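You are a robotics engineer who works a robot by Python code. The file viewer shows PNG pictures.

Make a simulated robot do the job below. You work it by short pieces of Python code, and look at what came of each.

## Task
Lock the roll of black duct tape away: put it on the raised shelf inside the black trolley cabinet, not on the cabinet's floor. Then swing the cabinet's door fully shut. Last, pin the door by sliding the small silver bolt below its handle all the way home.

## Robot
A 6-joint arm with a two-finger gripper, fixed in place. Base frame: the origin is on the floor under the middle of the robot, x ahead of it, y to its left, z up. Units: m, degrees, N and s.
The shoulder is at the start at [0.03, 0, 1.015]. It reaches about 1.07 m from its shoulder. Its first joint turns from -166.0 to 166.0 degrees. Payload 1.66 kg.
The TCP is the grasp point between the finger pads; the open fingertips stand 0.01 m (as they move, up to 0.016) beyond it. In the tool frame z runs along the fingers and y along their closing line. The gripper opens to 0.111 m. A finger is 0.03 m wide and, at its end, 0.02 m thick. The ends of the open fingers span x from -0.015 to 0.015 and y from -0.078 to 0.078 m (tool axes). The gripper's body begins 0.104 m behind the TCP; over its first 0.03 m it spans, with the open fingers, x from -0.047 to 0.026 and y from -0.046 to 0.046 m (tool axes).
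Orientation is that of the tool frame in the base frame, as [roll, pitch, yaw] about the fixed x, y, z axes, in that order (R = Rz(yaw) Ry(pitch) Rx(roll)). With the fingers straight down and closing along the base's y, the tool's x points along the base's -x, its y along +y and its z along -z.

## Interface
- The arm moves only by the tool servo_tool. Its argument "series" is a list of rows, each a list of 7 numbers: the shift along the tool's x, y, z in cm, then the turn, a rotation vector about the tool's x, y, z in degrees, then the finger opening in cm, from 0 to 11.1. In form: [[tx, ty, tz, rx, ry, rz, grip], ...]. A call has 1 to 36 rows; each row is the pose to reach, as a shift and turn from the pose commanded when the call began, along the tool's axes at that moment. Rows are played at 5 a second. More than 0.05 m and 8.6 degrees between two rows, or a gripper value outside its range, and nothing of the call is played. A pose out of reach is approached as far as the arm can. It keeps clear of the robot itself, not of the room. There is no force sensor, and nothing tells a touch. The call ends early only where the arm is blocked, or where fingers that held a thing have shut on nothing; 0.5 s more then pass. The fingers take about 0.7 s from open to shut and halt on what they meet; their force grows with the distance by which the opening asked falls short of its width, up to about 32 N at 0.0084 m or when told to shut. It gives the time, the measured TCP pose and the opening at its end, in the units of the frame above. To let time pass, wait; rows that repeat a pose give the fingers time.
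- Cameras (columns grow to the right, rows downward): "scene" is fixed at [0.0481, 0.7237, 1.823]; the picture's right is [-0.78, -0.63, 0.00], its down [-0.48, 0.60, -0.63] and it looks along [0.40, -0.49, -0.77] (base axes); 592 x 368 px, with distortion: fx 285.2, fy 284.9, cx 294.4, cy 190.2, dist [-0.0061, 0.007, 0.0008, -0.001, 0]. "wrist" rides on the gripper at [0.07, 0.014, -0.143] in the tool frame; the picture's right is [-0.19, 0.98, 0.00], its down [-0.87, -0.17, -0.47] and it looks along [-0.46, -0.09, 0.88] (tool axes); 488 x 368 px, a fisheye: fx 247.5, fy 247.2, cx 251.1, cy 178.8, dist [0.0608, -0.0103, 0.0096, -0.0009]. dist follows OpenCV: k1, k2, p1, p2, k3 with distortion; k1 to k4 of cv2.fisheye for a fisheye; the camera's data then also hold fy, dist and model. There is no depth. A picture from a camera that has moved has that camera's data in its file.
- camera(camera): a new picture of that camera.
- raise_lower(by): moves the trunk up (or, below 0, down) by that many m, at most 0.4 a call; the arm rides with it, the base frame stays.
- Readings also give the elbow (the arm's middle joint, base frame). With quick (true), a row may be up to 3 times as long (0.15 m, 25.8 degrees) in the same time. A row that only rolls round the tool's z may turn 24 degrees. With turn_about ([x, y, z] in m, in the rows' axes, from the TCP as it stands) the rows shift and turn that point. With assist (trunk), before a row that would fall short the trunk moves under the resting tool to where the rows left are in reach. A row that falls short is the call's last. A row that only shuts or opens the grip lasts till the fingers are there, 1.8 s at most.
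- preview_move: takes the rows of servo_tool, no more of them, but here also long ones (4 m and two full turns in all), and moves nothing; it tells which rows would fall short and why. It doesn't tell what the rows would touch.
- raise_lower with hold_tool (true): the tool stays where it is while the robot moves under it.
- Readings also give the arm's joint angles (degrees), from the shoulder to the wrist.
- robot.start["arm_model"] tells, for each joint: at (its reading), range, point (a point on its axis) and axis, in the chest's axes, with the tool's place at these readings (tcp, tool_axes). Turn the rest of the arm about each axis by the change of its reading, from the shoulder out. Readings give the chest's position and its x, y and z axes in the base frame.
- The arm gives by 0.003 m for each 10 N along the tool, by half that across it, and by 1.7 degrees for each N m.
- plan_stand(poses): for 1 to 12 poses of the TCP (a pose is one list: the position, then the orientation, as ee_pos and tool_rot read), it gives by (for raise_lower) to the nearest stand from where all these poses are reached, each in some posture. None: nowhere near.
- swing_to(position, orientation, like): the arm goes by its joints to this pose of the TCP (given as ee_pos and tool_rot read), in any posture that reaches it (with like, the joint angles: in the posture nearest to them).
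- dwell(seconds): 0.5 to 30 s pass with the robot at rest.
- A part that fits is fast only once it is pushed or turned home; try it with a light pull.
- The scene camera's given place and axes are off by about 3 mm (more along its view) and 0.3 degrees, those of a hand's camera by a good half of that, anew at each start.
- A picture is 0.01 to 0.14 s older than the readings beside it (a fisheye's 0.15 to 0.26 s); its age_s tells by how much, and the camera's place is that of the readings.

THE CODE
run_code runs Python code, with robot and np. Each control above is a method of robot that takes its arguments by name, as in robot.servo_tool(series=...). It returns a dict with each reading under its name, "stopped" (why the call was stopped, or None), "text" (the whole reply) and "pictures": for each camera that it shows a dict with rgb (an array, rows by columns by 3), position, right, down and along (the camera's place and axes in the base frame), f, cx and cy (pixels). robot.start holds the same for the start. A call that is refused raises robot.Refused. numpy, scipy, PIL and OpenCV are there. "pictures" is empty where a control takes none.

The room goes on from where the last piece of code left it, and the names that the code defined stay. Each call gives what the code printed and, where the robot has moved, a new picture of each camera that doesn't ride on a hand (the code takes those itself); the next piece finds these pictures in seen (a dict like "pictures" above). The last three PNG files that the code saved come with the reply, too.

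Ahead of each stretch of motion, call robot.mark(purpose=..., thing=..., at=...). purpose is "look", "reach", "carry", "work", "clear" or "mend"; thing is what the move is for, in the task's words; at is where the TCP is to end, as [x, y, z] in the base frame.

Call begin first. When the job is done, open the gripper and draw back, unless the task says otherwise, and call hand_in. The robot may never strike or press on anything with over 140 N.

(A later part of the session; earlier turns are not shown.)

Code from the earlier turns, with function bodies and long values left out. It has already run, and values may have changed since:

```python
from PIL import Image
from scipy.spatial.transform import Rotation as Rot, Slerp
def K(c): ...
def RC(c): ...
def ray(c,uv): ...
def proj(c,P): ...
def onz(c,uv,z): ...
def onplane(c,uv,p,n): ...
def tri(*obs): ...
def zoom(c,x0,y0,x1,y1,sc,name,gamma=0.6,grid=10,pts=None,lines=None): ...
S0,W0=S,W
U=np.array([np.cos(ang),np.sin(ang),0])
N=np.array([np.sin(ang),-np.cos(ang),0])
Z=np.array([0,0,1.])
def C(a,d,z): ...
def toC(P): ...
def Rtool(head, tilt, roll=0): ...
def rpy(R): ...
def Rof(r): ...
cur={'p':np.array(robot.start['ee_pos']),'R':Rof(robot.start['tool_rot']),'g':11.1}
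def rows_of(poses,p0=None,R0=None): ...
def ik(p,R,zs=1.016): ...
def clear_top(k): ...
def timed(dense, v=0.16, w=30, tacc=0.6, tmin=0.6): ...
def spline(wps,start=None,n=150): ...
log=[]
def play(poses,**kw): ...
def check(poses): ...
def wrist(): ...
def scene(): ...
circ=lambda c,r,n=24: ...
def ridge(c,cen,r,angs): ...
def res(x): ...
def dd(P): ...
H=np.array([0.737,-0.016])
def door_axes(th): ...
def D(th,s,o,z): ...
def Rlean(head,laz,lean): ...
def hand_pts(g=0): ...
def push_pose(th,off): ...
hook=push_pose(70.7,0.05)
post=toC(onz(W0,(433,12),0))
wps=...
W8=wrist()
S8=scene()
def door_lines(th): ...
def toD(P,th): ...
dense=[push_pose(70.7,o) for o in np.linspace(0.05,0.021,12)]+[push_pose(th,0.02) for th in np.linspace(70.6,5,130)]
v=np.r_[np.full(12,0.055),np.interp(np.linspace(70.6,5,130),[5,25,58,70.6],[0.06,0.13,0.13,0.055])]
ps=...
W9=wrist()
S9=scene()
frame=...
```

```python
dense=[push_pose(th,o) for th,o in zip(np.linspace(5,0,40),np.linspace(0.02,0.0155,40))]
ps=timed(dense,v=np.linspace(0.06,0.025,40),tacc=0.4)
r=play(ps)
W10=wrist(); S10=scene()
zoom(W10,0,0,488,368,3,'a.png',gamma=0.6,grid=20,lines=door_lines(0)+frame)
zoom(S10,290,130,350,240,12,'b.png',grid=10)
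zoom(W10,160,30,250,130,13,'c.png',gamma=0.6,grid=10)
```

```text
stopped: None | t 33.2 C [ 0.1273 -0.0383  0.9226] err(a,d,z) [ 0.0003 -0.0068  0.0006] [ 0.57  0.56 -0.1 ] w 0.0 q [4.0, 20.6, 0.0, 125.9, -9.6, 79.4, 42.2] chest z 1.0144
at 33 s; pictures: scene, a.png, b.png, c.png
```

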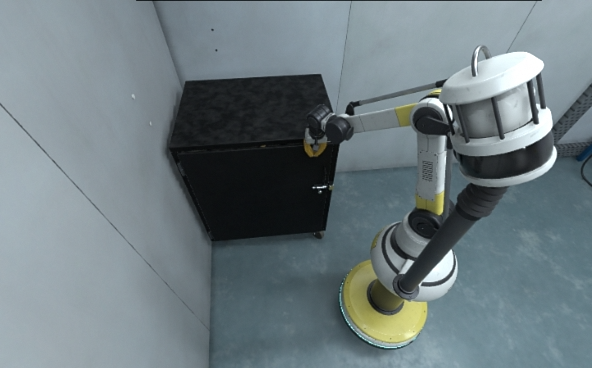

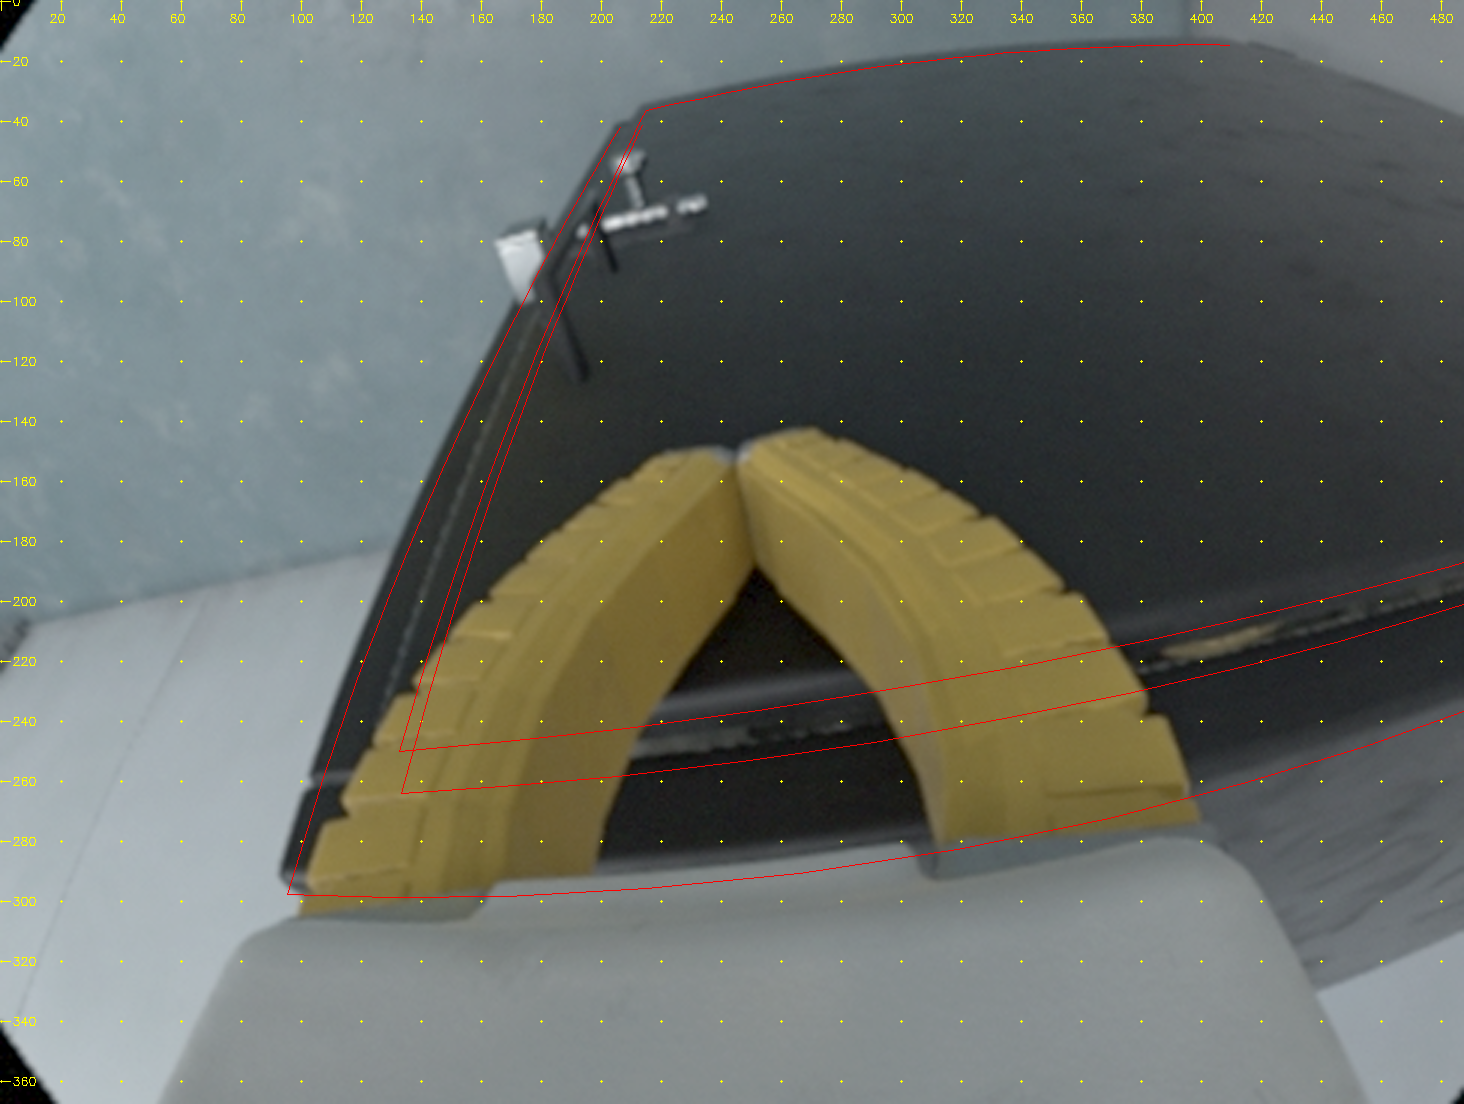

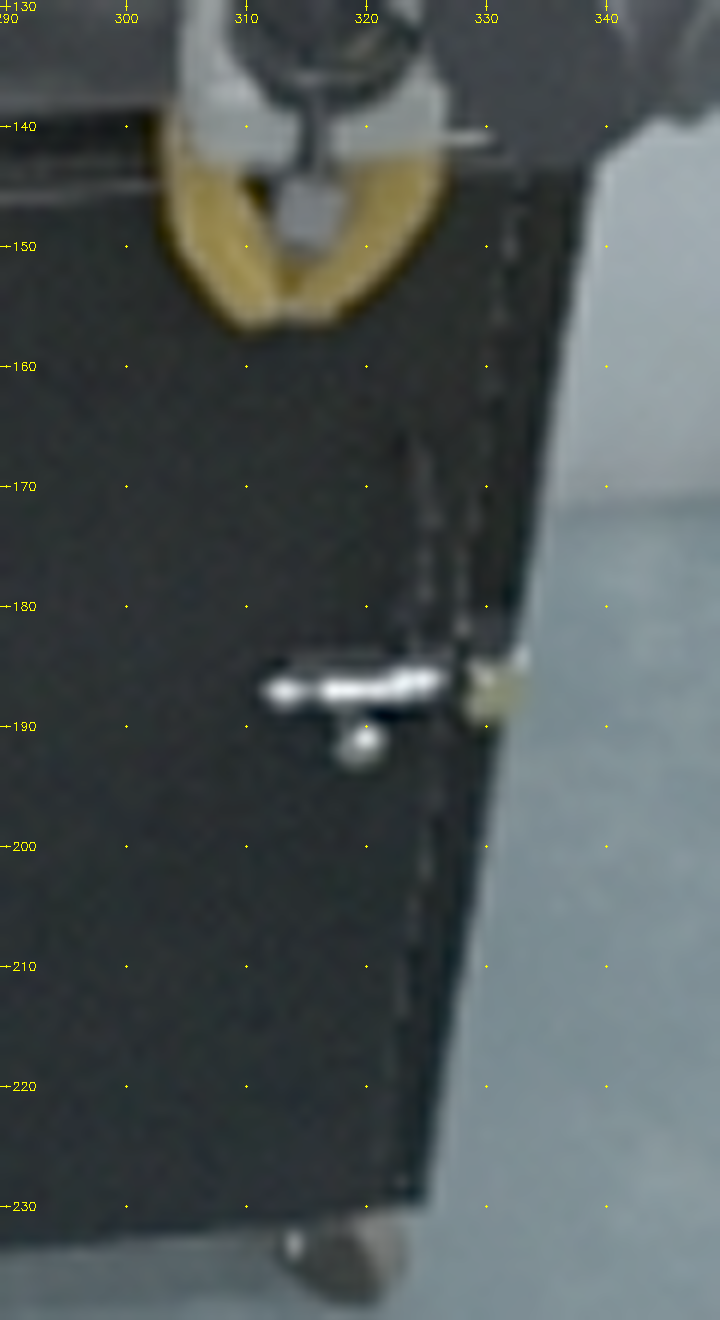

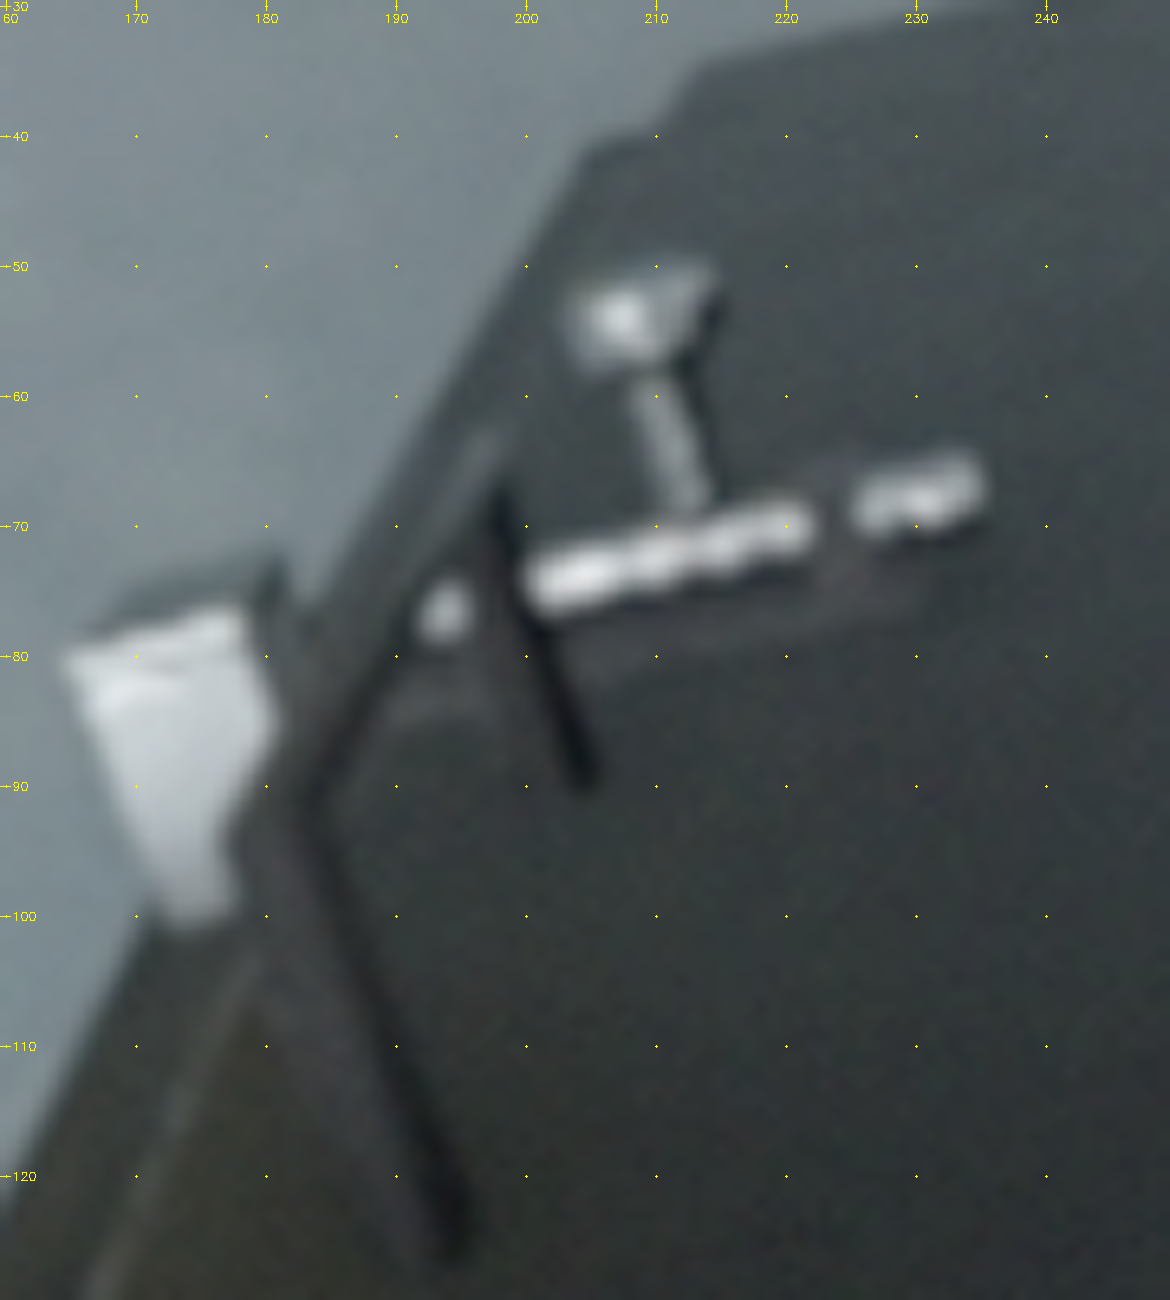

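```python
print(r['text'])
for n,a,b in [('knob',(319.5,191.5),(208.7,54)),('rod tail',(311.2,187.2),(235.5,66.5)),('rod tip',(326.5,186),(191.5,77)),('keeper top front R',(333.5,185.5),(164.5,80)),('keeper top front L',(328.7,185.8),(178,76))]:
    P,e=tri((S10,a),(W10,b)); print(n,toC(P),e)
for n,uv in [('handle low leg base',(203,90.5)),('handle up leg base',(192,127)),('plate',(230,76.5))]: print(n,toC(onplane(W10,uv,C(0,-0.02,0),N)))
for n,uv in [('knob L',(214.5,53)),('knob R',(203,55.5)),('knob out',(208,50)),('knob in',(209.7,58)),('stem base',(212.7,69)),('rod',(213,71.7)),('guide',(223.5,69.3))]: print(n,toC(onz(W10,uv,0.662)))
print('top FR',toC(onz(W10,(92.5,291.5),0.985)))
d=np.abs(S10['rgb'].astype(float)-S9['rgb']).mean(2)
Image.fromarray(np.clip(d*4,0,255).astype(np.uint8)).resize((592*2,368*2)).save('a.png')
```

```text
time: 33.2
ee_pos: [0.5823, -0.0781, 0.9226]
tool_rot: [-180.0, 14.2, 134.7]
width: 0.0
joint angles: [4.0, 20.6, 0.0, 125.9, -9.6, 79.4, 42.2]
elbow: [0.1604, -0.0118, 1.3684]
joints allow a turn about the tool's z of: [130.0, -210.0]
trunk travel left (down, up): [-0.013, 0.577]
chest position: [-0.002, 0.0022, 1.0144]
chest axes: [[1.0, 0.0001, 0.0014], [-0.0001, 1.0, -0.0012], [-0.0014, 0.0012, 1.0]]
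knob [ 0.0813 -0.0622  0.6649] [[0.3, -0.0], [1.2, -0.2]]
rod tail [ 0.1189 -0.0352  0.6721] [[0.8, 0.0], [2.9, -0.1]]
rod tip [ 0.0435 -0.0352  0.6719] [[-0.3, 0.1], [-1.1, 0.5]]
keeper top front R [ 0.0075 -0.0457  0.6846] [[0.0, -0.0], [0.0, 0.0]]
keeper top front L [ 0.0322 -0.0471  0.6878] [[0.3, -0.1], [0.9, -0.4]]
handle low leg base [ 0.0632 -0.02    0.7015]
handle up leg base [ 0.0633 -0.02    0.8072]
plate [ 0.1023 -0.02    0.6654]
knob L [ 0.0879 -0.0611  0.662 ]
knob R [ 0.0701 -0.0615  0.662 ]
knob out [ 0.0796 -0.0679  0.662 ]
knob in [ 0.0789 -0.0552  0.662 ]
stem base [ 0.0788 -0.0371  0.662 ]
rod [ 0.0781 -0.0327  0.662 ]
guide [ 0.0949 -0.0327  0.662 ]
top FR [ 0.0067 -0.0112  0.985 ]
at 33 s; pictures: a.png
```

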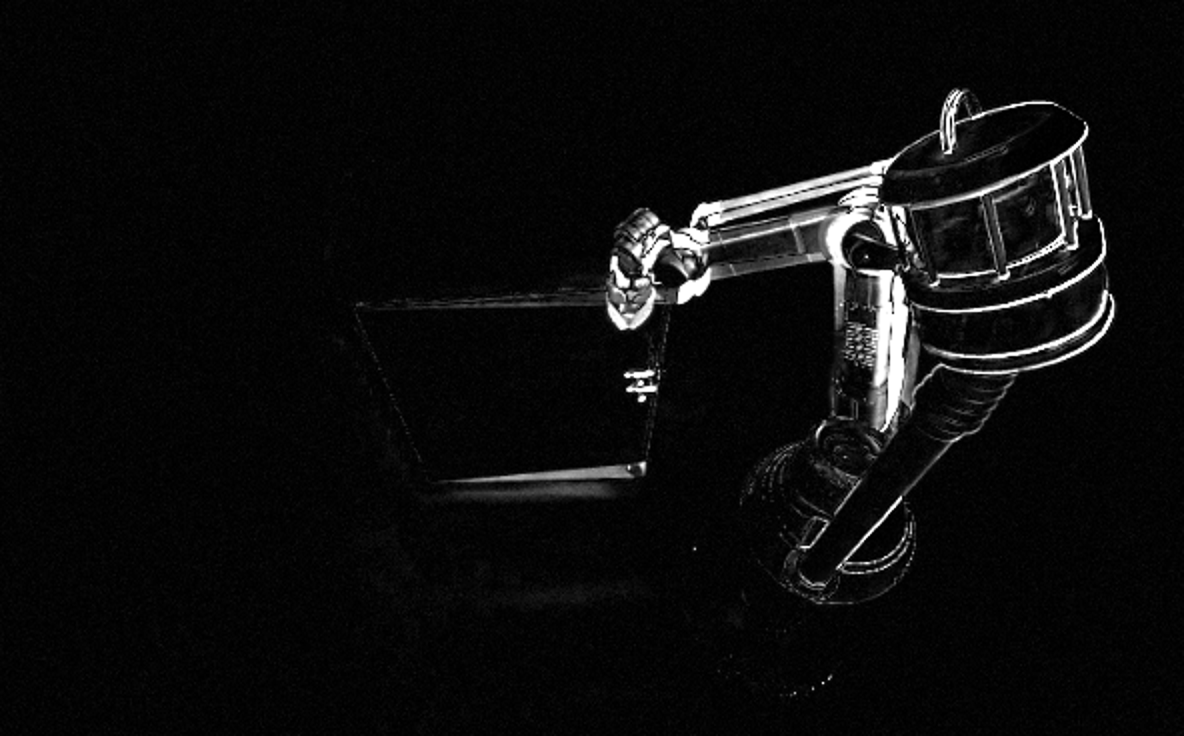

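```python
Bm=np.array([U,N,Z]).T
knob=np.array([0.079,-0.061,0.665])
def Rbolt(out,elev,roll=0):
    o,e=np.radians([out,elev]); u=np.array([np.cos(o)*np.cos(e),-np.sin(o),np.cos(o)*np.sin(e)])
    z=-Bm@u; x=np.cross(z,U); x/=np.linalg.norm(x)
    if x@N>0: x=-x
    return np.array([x,np.cross(z,x),z]).T@Rot.from_euler('z',roll,degrees=True).as_matrix()
for out in (24,27,30,33):
    for elev in (28,33,38,43):
        R=Rbolt(out,elev); o=[]
        for da in (0.045,0,-0.025,-0.035):
            p=C(*knob)+da*U-0.02*R[:,2]+0.004*R[:,0]; q=ik(p,R)['q']; o.append((round(q[3],1),round(q[5],1)))
        print(out,elev,np.array(o).ravel(),q.round(0))
print(Bm.T@Rbolt(28,36))
# finger tip shape in tool axes, from the wrist picture (near face x=+0.015)
Rm=Rof(log[-2]['tool_rot']); pm=W9['position']-Rm@np.array([0.07,0.014,-0.143])
for uv in [(221,150),(235,148),(244,153),(252,146),(270,142),(300,156),(326,173),(358,199),(380,232),(200,164),(166,197),(139,226),(250,188)]:
    print(uv,Rm.T@(onplane(W9,uv,pm+0.015*Rm[:,0],Rm[:,0])-pm),Rm.T@(onplane(W9,uv,pm-0.015*Rm[:,0],Rm[:,0])-pm))
zoom(S9,295,140,335,175,24,'a.png',gamma=0.8,grid=5,pts=[pm+Rm@np.array(x) for x in [(0.015,0,0),(0.015,0.02,0.016),(0.015,-0.02,0.016),(0.015,0,0.016)]])
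```

```text
24 28 [152.  120.3 158.5 118.4 161.9 117.3 163.3 116.8] [-12.  76.   0. 163. -61. 117.  63.]
24 33 [152.9 117.6 159.2 115.8 162.6 114.6 163.9 114.1] [-11.  72.   0. 164. -57. 114.  62.]
24 38 [153.9 114.6 160.  112.8 163.3 111.7 164.6 111.2] [-10.  69.   0. 165. -53. 111.  60.]
24 43 [155.  111.3 160.9 109.5 164.  108.4 165.3 107.9] [ -9.  66.   0. 165. -49. 108.  59.]
27 28 [153.9 118.3 160.4 116.4 163.9 115.3 165.2 114.8] [-12.  76.   0. 165. -63. 115.  66.]
27 33 [154.8 115.7 161.1 113.8 164.5 112.7 165.8 112.2] [-12.  73.   0. 166. -58. 112.  64.]
27 38 [155.8 112.8 161.9 110.9 165.2 109.8 166.5 109.3] [-11.  70.   0. 167. -54. 109.  63.]
27 43 [156.8 109.6 162.8 107.8 166.  106.6 167.3 106.2] [-10.  67.   0. 167. -51. 106.  62.]
30 28 [155.9 116.3 162.4 114.4 165.8 113.3 167.2 112.8] [-13.  76.   0. 167. -64. 113.  69.]
30 33 [156.8 113.8 163.1 111.9 166.5 110.8 167.8 110.3] [-12.  73.   0. 168. -60. 110.  67.]
30 38 [157.7 111.  163.9 109.1 167.2 107.9 168.5 107.5] [-12.  70.   0. 169. -56. 107.  65.]
30 43 [158.7 107.9 164.7 106.  168.  104.9 169.3 104.4] [-11.  67.   0. 169. -52. 104.  64.]
33 28 [157.9 114.3 164.4 112.4 167.9 111.2 169.2 110.7] [-14.  76.   0. 169. -65. 111.  71.]
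33 33 [158.7 111.9 165.1 110.  168.5 108.8 169.9 108.3] [-13.  73.   0. 170. -61. 108.  69.]
33 38 [159.6 109.1 165.9 107.2 169.2 106.1 170.6 105.6] [-13.  70.   0. 171. -58. 106.  68.]
33 43 [160.6 106.1 166.7 104.2 170.1 103.1 171.4 102.6] [-12.  68.   0. 171. -54. 103.  66.]
[[-0.      0.6998 -0.7143]
 [-0.7416  0.4792  0.4695]
 [-0.6708 -0.5297 -0.519 ]]
(221, 150) [ 0.015  -0.0164  0.0097] [-0.015  -0.033   0.0929]
(235, 148) [ 0.015  -0.0068  0.0085] [-0.015  -0.0181  0.0911]
(244, 153) [ 0.015  -0.0005 -0.0032] [-0.015  -0.0084  0.0731]
(252, 146) [0.015  0.0045 0.0065] [-0.015  -0.0007  0.088 ]
(270, 142) [0.015  0.0163 0.008 ] [-0.015   0.0176  0.0904]
(300, 156) [ 0.015   0.0306 -0.0215] [-0.015   0.0396  0.0448]
(326, 173) [ 0.015   0.0386 -0.0447] [-0.015   0.0519  0.0089]
(358, 199) [ 0.015   0.0447 -0.0688] [-0.015   0.0615 -0.0283]
(380, 232) [ 0.015   0.045  -0.0883] [-0.015   0.0619 -0.0584]
(200, 164) [ 0.015  -0.0277 -0.0078] [-0.015  -0.0504  0.0659]
(166, 197) [ 0.015  -0.0393 -0.0421] [-0.015  -0.0684  0.0129]
(139, 226) [ 0.015  -0.0458 -0.0641] [-0.015  -0.0784 -0.0211]
(250, 188) [ 0.015   0.0033 -0.0467] [-0.015  -0.0026  0.0058]
at 33 s; pictures: a.png
```

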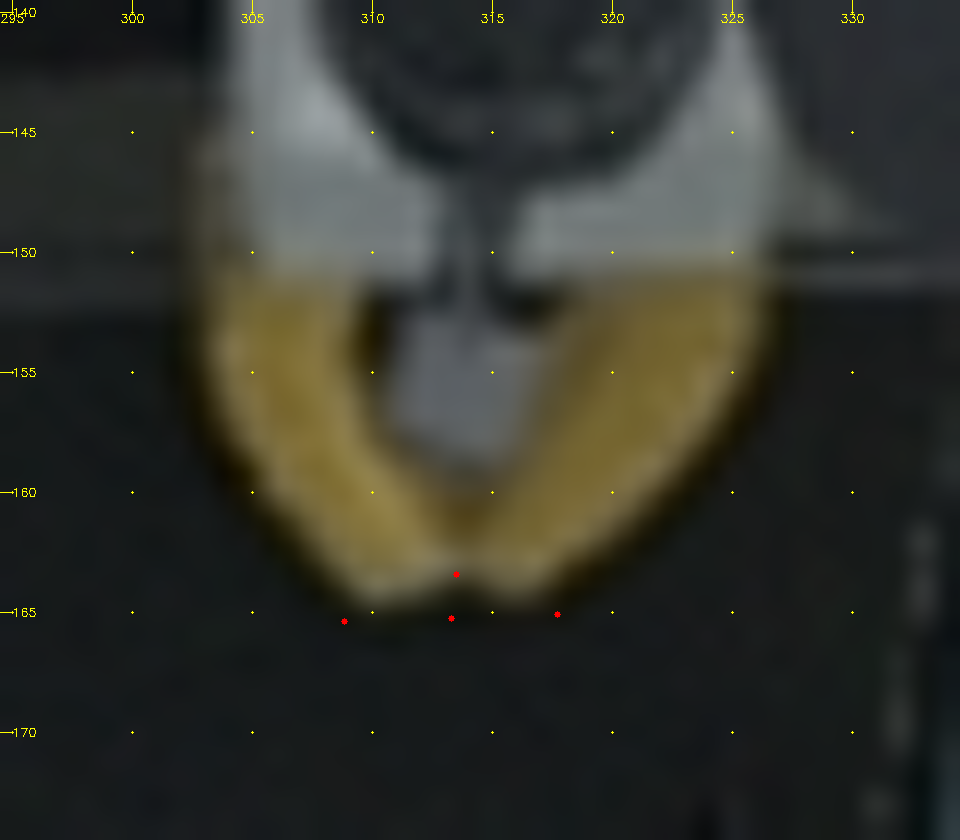

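```python
Rb=Rbolt(26,38)
pre=C(*knob)-Rb@np.array([-0.003,0.03,0.065]); print(toC(pre),ik(pre,Rb)['q'])
sl=Slerp([0,1],Rot.from_matrix([cur['R'],Rb]))
dense=spline([(C(0.135,-0.062,0.905),sl(0.06).as_matrix(),0),(C(0.155,-0.095,0.81),sl(0.55).as_matrix(),0),(pre,Rb,0)])
ps=timed(dense,v=0.13,w=28); check(ps)
ok=True
for p,R,g in ps:
    k=ik(p,R); Q=np.array([toC(x) for x in p+hand_pts()@R.T]); print(toC(p),k['q'].round(0),'max d',Q[:,1].max().round(3),'min a',Q[:,0].min().round(3),'wrist',toC(k['w']))
pv=robot.preview_move(series=rows_of(ps[::2]+[(C(*knob)+da*U-Rb@np.array([-0.003,0,0.01]),Rb,0) for da in (0,-0.01,-0.02,-0.03,-0.036)]))['text']; print(pv)
if pv=='every row is in reach':
    robot.mark(purpose='reach',thing='small silver bolt',at=(C(*knob)-Rb@np.array([-0.003,0,0.01])).tolist())
    r=play(ps)
    W11=wrist(); S11=scene()
    zoom(W11,0,0,488,368,3,'a.png',gamma=0.6,grid=20,pts=[C(*knob)])
    zoom(S11,270,130,350,240,10,'b.png',grid=10)
    zoom(W11,200,70,350,230,8,'c.png',gamma=0.7,grid=10)
```

```text
[ 0.1039 -0.105   0.7158] [-16.1052  64.33     0.     159.6775 -52.6323 114.2549  65.6195]
14 rows; every row is in reach
[ 0.1275 -0.0334  0.9212] [  4.  21.   0. 126. -10.  79.  42.] max d -0.015 min a 0.082 wrist [ 0.1279 -0.0984  1.1626]
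[ 0.1301 -0.0445  0.9165] [  3.  20.   0. 127. -11.  79.  44.] max d -0.026 min a 0.085 wrist [ 0.1333 -0.1108  1.1576]
[ 0.1351 -0.0623  0.9046] [ -0.  21.   0. 130. -14.  81.  48.] max d -0.043 min a 0.094 wrist [ 0.1471 -0.1327  1.1442]
[ 0.1416 -0.0744  0.8846] [ -4.  24.   0. 134. -18.  83.  52.] max d -0.054 min a 0.105 wrist [ 0.1716 -0.1525  1.1201]
[ 0.1469 -0.0821  0.8648] [ -7.  28.   0. 137. -23.  87.  57.] max d -0.061 min a 0.115 wrist [ 0.1971 -0.1681  1.0941]
[ 0.1511 -0.0877  0.8457] [-10.  33.   0. 140. -28.  91.  60.] max d -0.065 min a 0.123 wrist [ 0.2211 -0.1805  1.067 ]
[ 0.154  -0.092   0.8264] [-12.  38.   0. 143. -32.  95.  63.] max d -0.068 min a 0.129 wrist [ 0.2435 -0.1906  1.038 ]
[ 0.1549 -0.0956  0.8061] [-14.  43.   0. 145. -36.  99.  65.] max d -0.071 min a 0.129 wrist [ 0.2632 -0.1988  1.0063]
[ 0.1507 -0.0989  0.7849] [-15.  48.   0. 148. -40. 103.  66.] max d -0.074 min a 0.125 wrist [ 0.2772 -0.2056  0.9723]
[ 0.1409 -0.1018  0.7635] [-16.  53.   0. 152. -44. 107.  67.] max d -0.076 min a 0.115 wrist [ 0.2846 -0.2107  0.9367]
[ 0.1275 -0.1039  0.7433] [-16.  58.   0. 155. -47. 110.  67.] max d -0.077 min a 0.102 wrist [ 0.2861 -0.2138  0.9023]
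[ 0.1134 -0.1049  0.7262] [-16.  62.   0. 158. -51. 113.  66.] max d -0.078 min a 0.088 wrist [ 0.2838 -0.2148  0.8725]
[ 0.1053 -0.105   0.7173] [-16.  64.   0. 159. -52. 114.  66.] max d -0.078 min a 0.08 wrist [ 0.2814 -0.2147  0.8568]
[ 0.1039 -0.105   0.7158] [-16.  64.   0. 160. -53. 114.  66.] max d -0.077 min a 0.078 wrist [ 0.2809 -0.2146  0.8541]
every row is in reach
stopped: None | t 36.3 C [ 0.1046 -0.1041  0.7179] err(a,d,z) [0.0008 0.0009 0.0021] [0.11 0.01 0.16] w 0.0 q [-16.1, 64.0, 0.0, 159.0, -52.5, 114.2, 65.5] chest z 1.0156
at 36 s; pictures: scene, a.png, b.png, c.png
```

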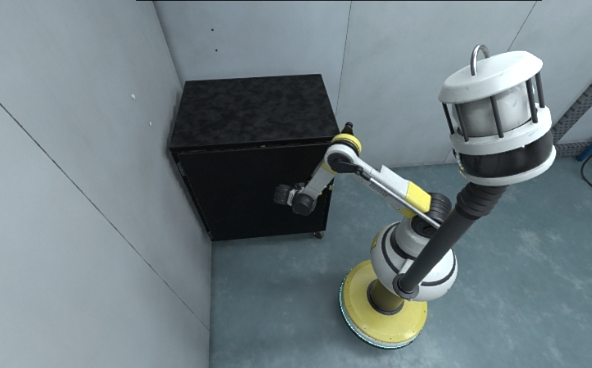

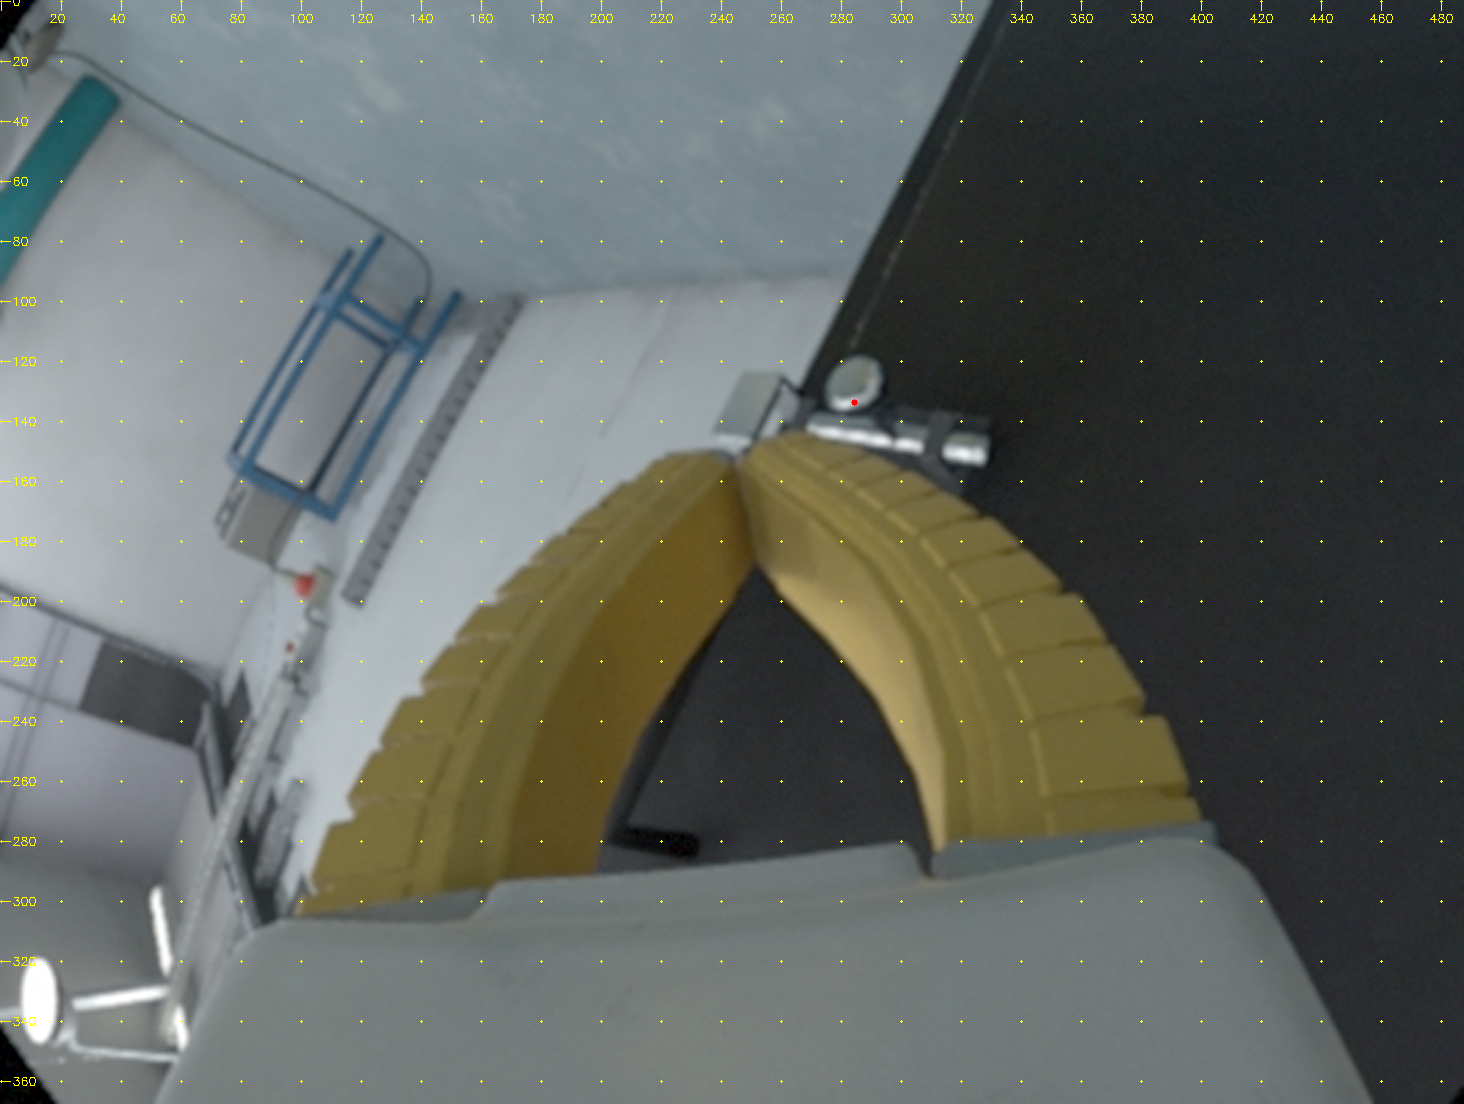

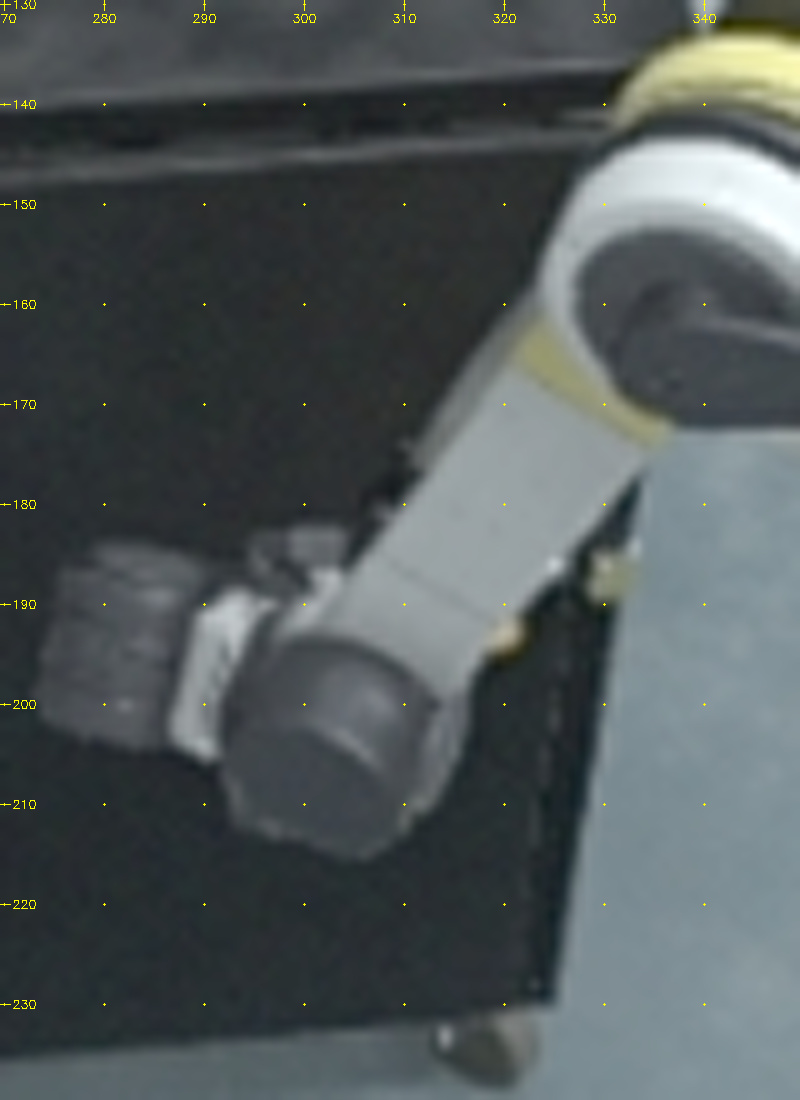

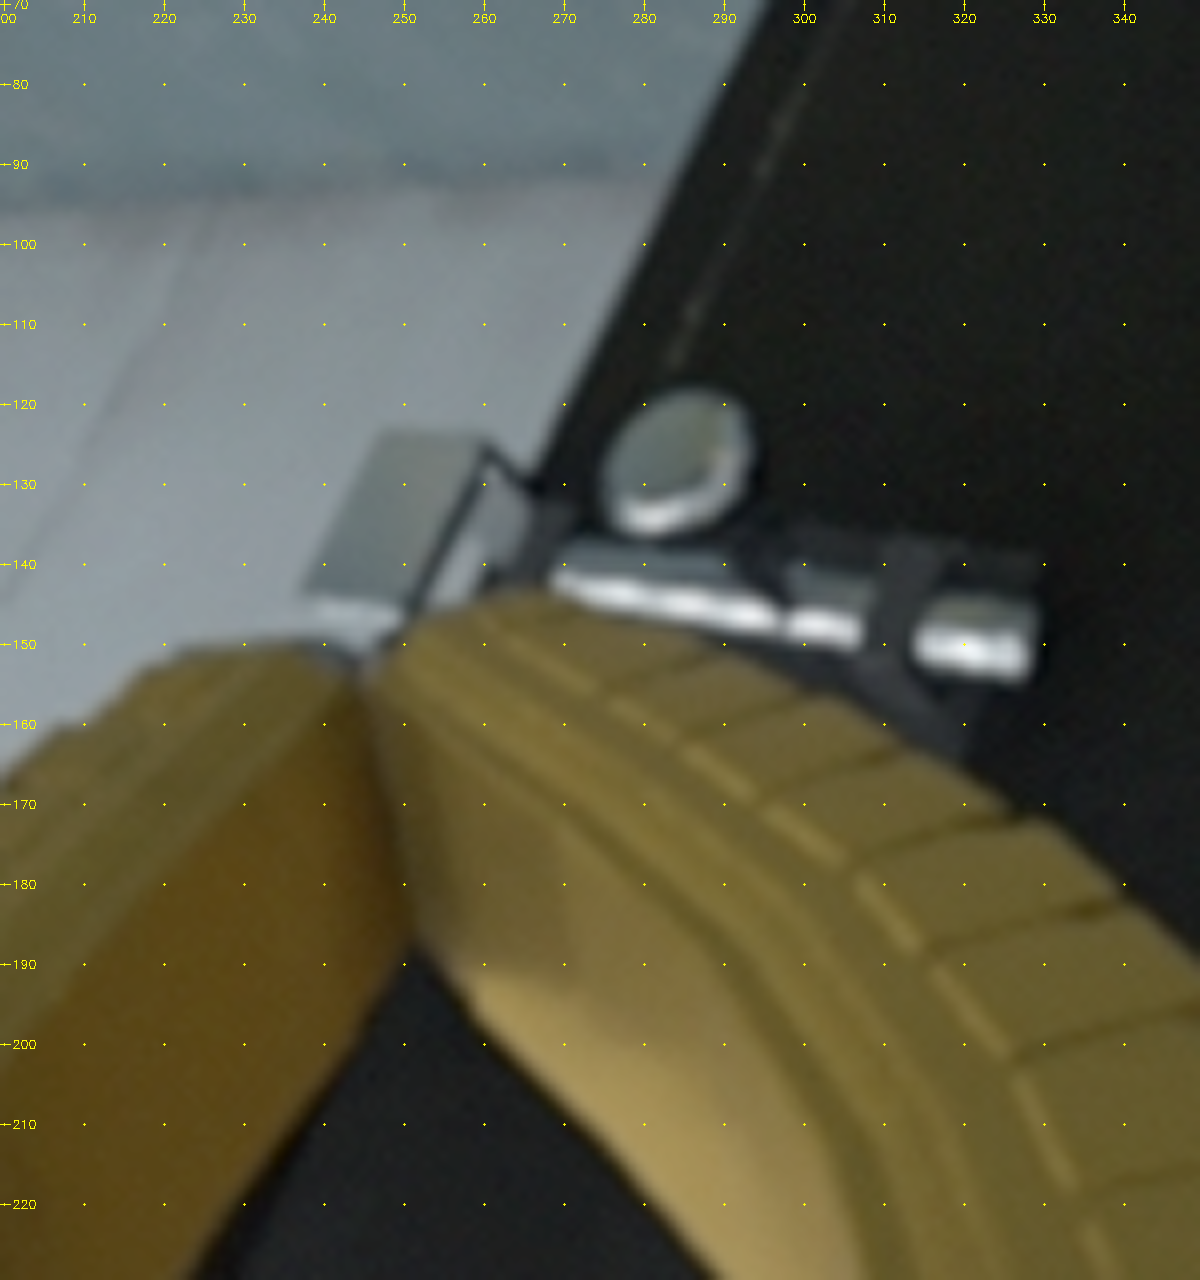

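```python
def edge_rows(c,cols,r0,r1):
    g=c['rgb'].astype(float).mean(2)[r0:r1,cols[0]:cols[1]].mean(1); gr=np.clip(np.diff(g),0,None)**2
    return r0+0.5+(gr*np.arange(len(gr))).sum()/gr.sum()
for c in (S9,S10,S11): print('door bottom edge row',round(edge_rows(c,(296,310),226,244),2), c['rgb'][140:152,280:296].mean((1,2)).round(0))
for n,obs in [('knob',[(S10,(319.5,191.5)),(W10,(208.7,54)),(W11,(284.3,127.2))]),('tail',[(S10,(311.5,187.2)),(W10,(235,66.5)),(W11,(329.5,149.5))]),('rear guide',[(W10,(223.5,69.3)),(W11,(312,147.5))]),('keeper TFL',[(S10,(328.7,185.8)),(W10,(178,76)),(W11,(250,145.5))]),('keeper TFR',[(S10,(333.5,185.5)),(W10,(164.5,80)),(W11,(237,143.3))]),('keeper BFL',[(W10,(181,72)),(W11,(260,124))]),('upper leg base',[(W10,(192,127)),(W11,(230,282))])]:
    P,e=tri(*obs); print(n,toC(P),e, toC(tri(obs[0],obs[-1])[0]))
for n,uv in [('front guide edge',(269,141)),('stem',(296,144)),('rear guide R',(308,146.5)),('rear guide L',(315,148)),('tail',(329.5,149.5))]: print(n,toC(onplane(W11,uv,C(0,-0.033,0),N)))
for d in (-0.056,-0.059,-0.062,-0.065): print(d,toC(onplane(W11,(284.3,127.2),C(0,d,0),N)),toC(onplane(S10,(319.5,191.5),C(0,d,0),N)))
print('W9/S9 knob in door frame',toD(tri((S9,(320.6,199.2)),(W9,(209.7,57)))[0],5))
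zoom(W11,230,105,340,175,13,'a.png',gamma=0.5,grid=10)
```

```text
door bottom edge row 238.5 [16. 11. 11. 16. 23. 23. 23. 23. 23. 23. 21. 27.]
door bottom edge row 234.44 [13.  8.  9. 12. 14. 19. 32. 22. 14. 15. 15. 15.]
door bottom edge row 234.52 [16. 10. 11. 13. 17. 29. 40. 25. 15. 14. 15. 15.]
knob [ 0.08   -0.0619  0.6613] [[0.5, 0.3], [0.6, -0.3], [2.0, 2.4]] [ 0.0814 -0.0637  0.6626]
tail [ 0.1155 -0.0324  0.663 ] [[1.0, 0.7], [1.6, 0.4], [2.8, 3.6]] [ 0.1167 -0.032   0.6631]
rear guide [ 0.0942 -0.033   0.6615] [[-0.4, -0.1], [0.7, 0.4]] [ 0.0942 -0.033   0.6615]
keeper TFL [ 0.0291 -0.0433  0.6776] [[0.5, 0.5], [1.2, 0.2], [0.9, 2.4]] [ 0.03   -0.043   0.6775]
keeper TFR [ 0.0049 -0.0423  0.6764] [[0.2, 0.5], [0.6, 0.6], [0.1, 1.5]] [ 0.0045 -0.0408  0.6758]
keeper BFL [ 0.0243 -0.0416  0.6468] [[-0.4, -0.2], [0.6, 0.3]] [ 0.0243 -0.0416  0.6468]
upper leg base [ 0.0646 -0.0223  0.8115] [[-0.2, -0.0], [0.2, 0.1]] [ 0.0646 -0.0223  0.8115]
front guide edge [ 0.0388 -0.033   0.6616]
stem [ 0.0741 -0.033   0.6603]
rear guide R [ 0.0886 -0.033   0.6609]
rear guide L [ 0.0966 -0.033   0.6612]
tail [ 0.1117 -0.033   0.6602]
-0.056 [ 0.0712 -0.056   0.6557] [ 0.0815 -0.056   0.6569]
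-0.059 [ 0.0739 -0.059   0.6574] [ 0.0822 -0.059   0.6607]
-0.062 [ 0.0766 -0.062   0.6591] [ 0.083  -0.062   0.6645]
-0.065 [ 0.0793 -0.065   0.6608] [ 0.0837 -0.065   0.6682]
W9/S9 knob in door frame [0.6572 0.0375 0.6615]
at 36 s; pictures: a.png
```

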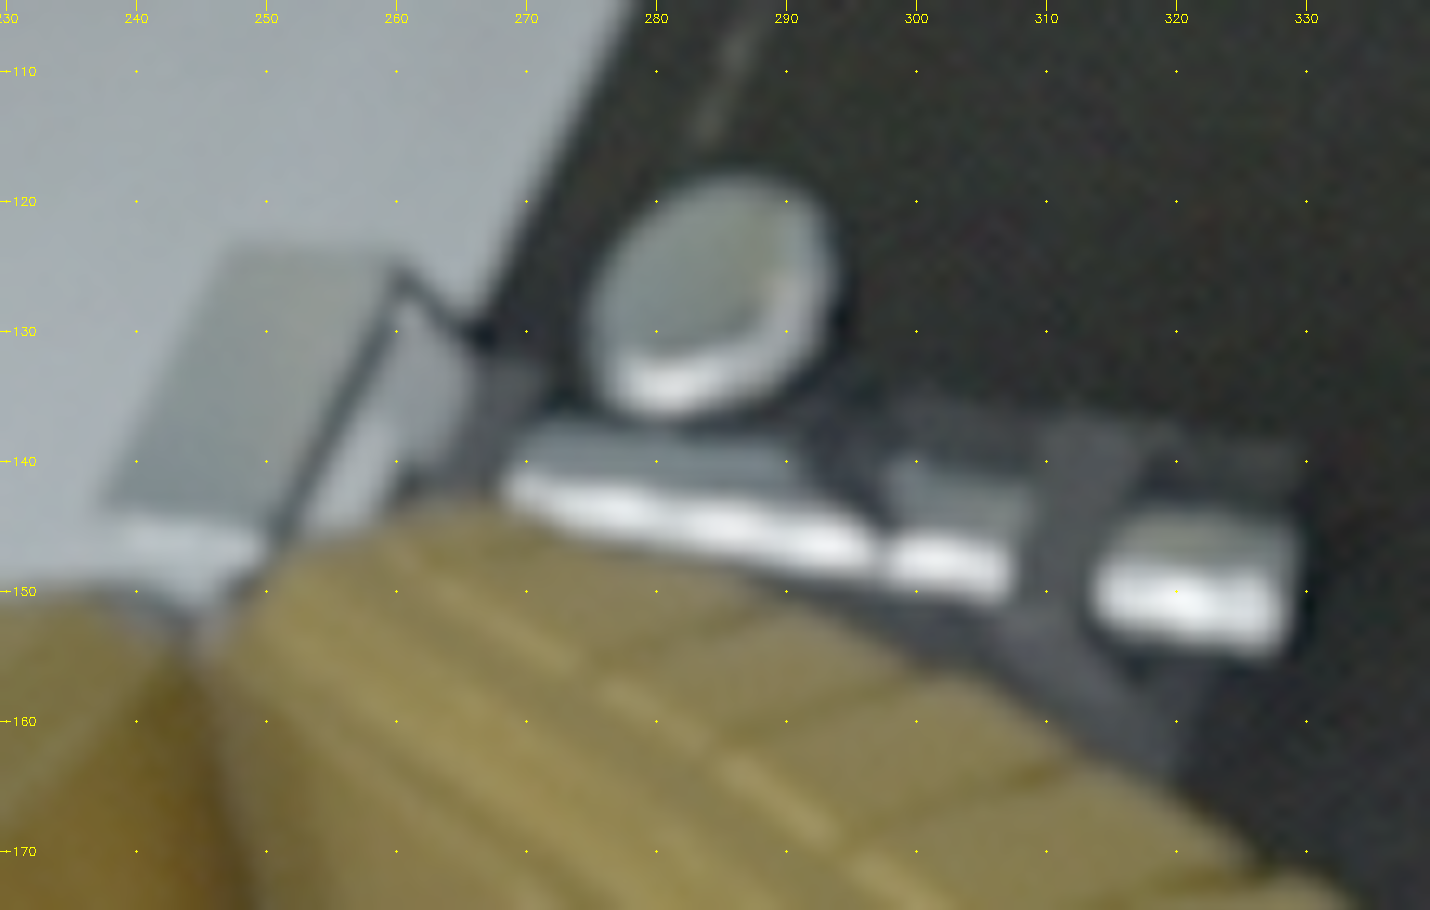

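```python
knob=np.array([0.076,-0.0612,0.6585])
bias=-0.001*Z
pc=C(*knob)-Rb@np.array([-0.003,0.0015,0.0112])+bias
pa=C(*knob)-Rb@np.array([-0.003,0.0,0.026])+bias
print(toC(pa),toC(pc),ik(pa,Rb)['q'],ik(pc-0.034*U,Rb)['q'])
dense=spline([(pa,Rb,0),(pc,Rb,0)],n=60)
r=play(timed(dense,v=np.linspace(0.08,0.03,60),tacc=0.4))
W12=wrist()
zoom(W12,170,90,370,250,7,'a.png',gamma=0.55,grid=10)
e=np.array(r['ee_pos'])-cur['p']
if not r['stopped'] and np.linalg.norm(e)<0.0045:
    pe=pc-0.029*U
    robot.mark(purpose='work',thing='small silver bolt',at=pe.tolist())
    r=play(timed(spline([(pe,Rb,0)],n=30),v=0.025,tacc=0.4)); print(r['chest position'])
    W13=wrist(); S13=scene()
    zoom(W13,170,90,370,250,7,'b.png',gamma=0.55,grid=10)
    zoom(S13,295,160,350,215,18,'c.png',grid=10)
```

```text
[ 0.0944 -0.0749  0.67  ] [ 0.0829 -0.0691  0.6627] [-12.9643  71.2998   0.     161.4663 -53.4342 111.7451  63.5678] [ -9.8285  70.9506   0.     167.3358 -54.1264 109.215   61.59  ]
stopped: None | t 38.6 C [ 0.084  -0.0699  0.667 ] err(a,d,z) [ 0.0011 -0.0008  0.0043] [-0.12  0.11  0.17] w 0.0 q [-12.0, 71.7, 0.0, 162.3, -53.8, 111.0, 62.7] chest z 1.0156
at 39 s; pictures: scene, a.png
```

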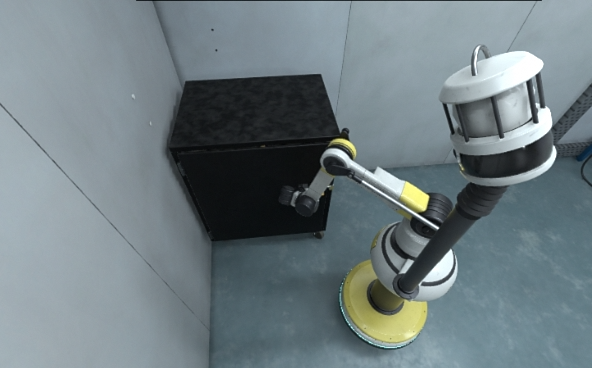

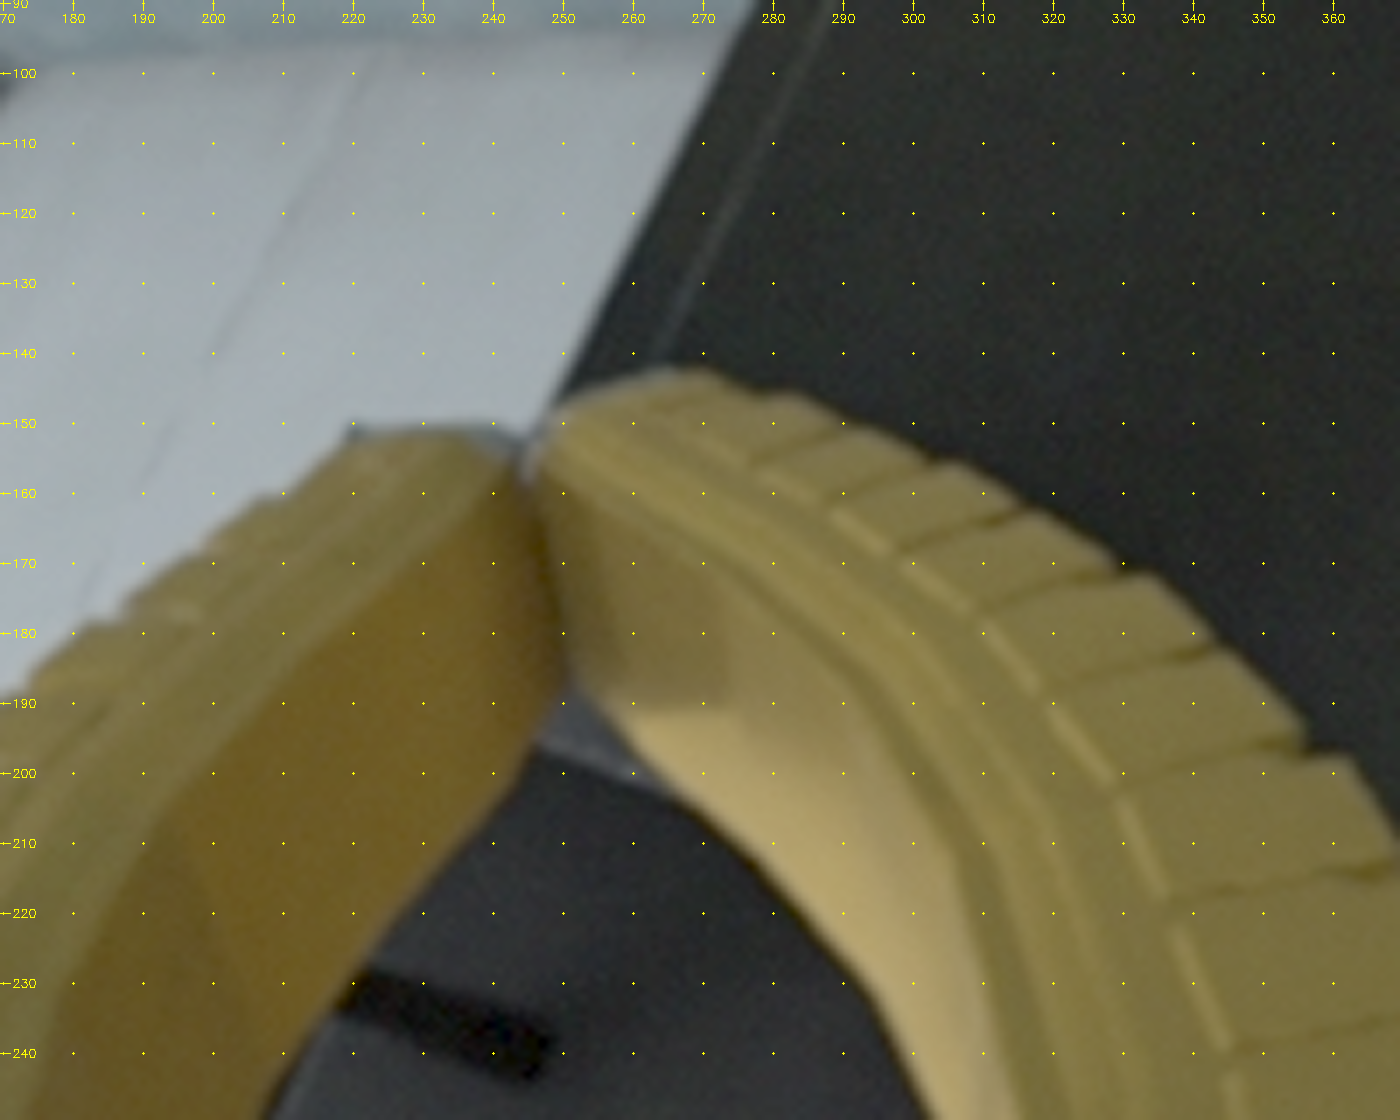

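```python
ease=Bm@np.array([0,-0.0012,0.0014])
Rb2=Rbolt(24.5,37)
pe=pc-0.029*U+ease
print(ik(pe,Rb2)['q'],ik(pe-0.01*U,Rb2)['q'])
robot.mark(purpose='work',thing='small silver bolt',at=pe.tolist())
sl=Slerp([0,1],Rot.from_matrix([Rb,Rb2]))
r=play(timed(spline([(pc-0.006*U+ease,sl(0.2).as_matrix(),0),(pe,Rb2,0)],n=30),v=0.025,tacc=0.4)); print(r['chest position'])
W13=wrist(); S13=scene()
zoom(W13,170,90,370,270,7,'b.png',gamma=0.55,grid=10)
zoom(S13,295,160,350,215,18,'c.png',grid=10)
```

```text
[-10.003   71.3351   0.     165.6689 -54.0546 111.1076  60.8126] [ -9.3884  71.0377   0.     166.958  -54.1919 110.6096  60.4272]
stopped: None | t 40.5 C [ 0.0639 -0.0683  0.6676] err(a,d,z) [0.01   0.002  0.0035] [-0.12 -0.25  0.87] w 0.0034 q [-10.5, 71.2, 0.0, 164.4, -54.2, 110.9, 60.8] chest z 1.0156
[0.0013, 0.0006, 1.0156]
at 41 s; pictures: scene, b.png, c.png
```

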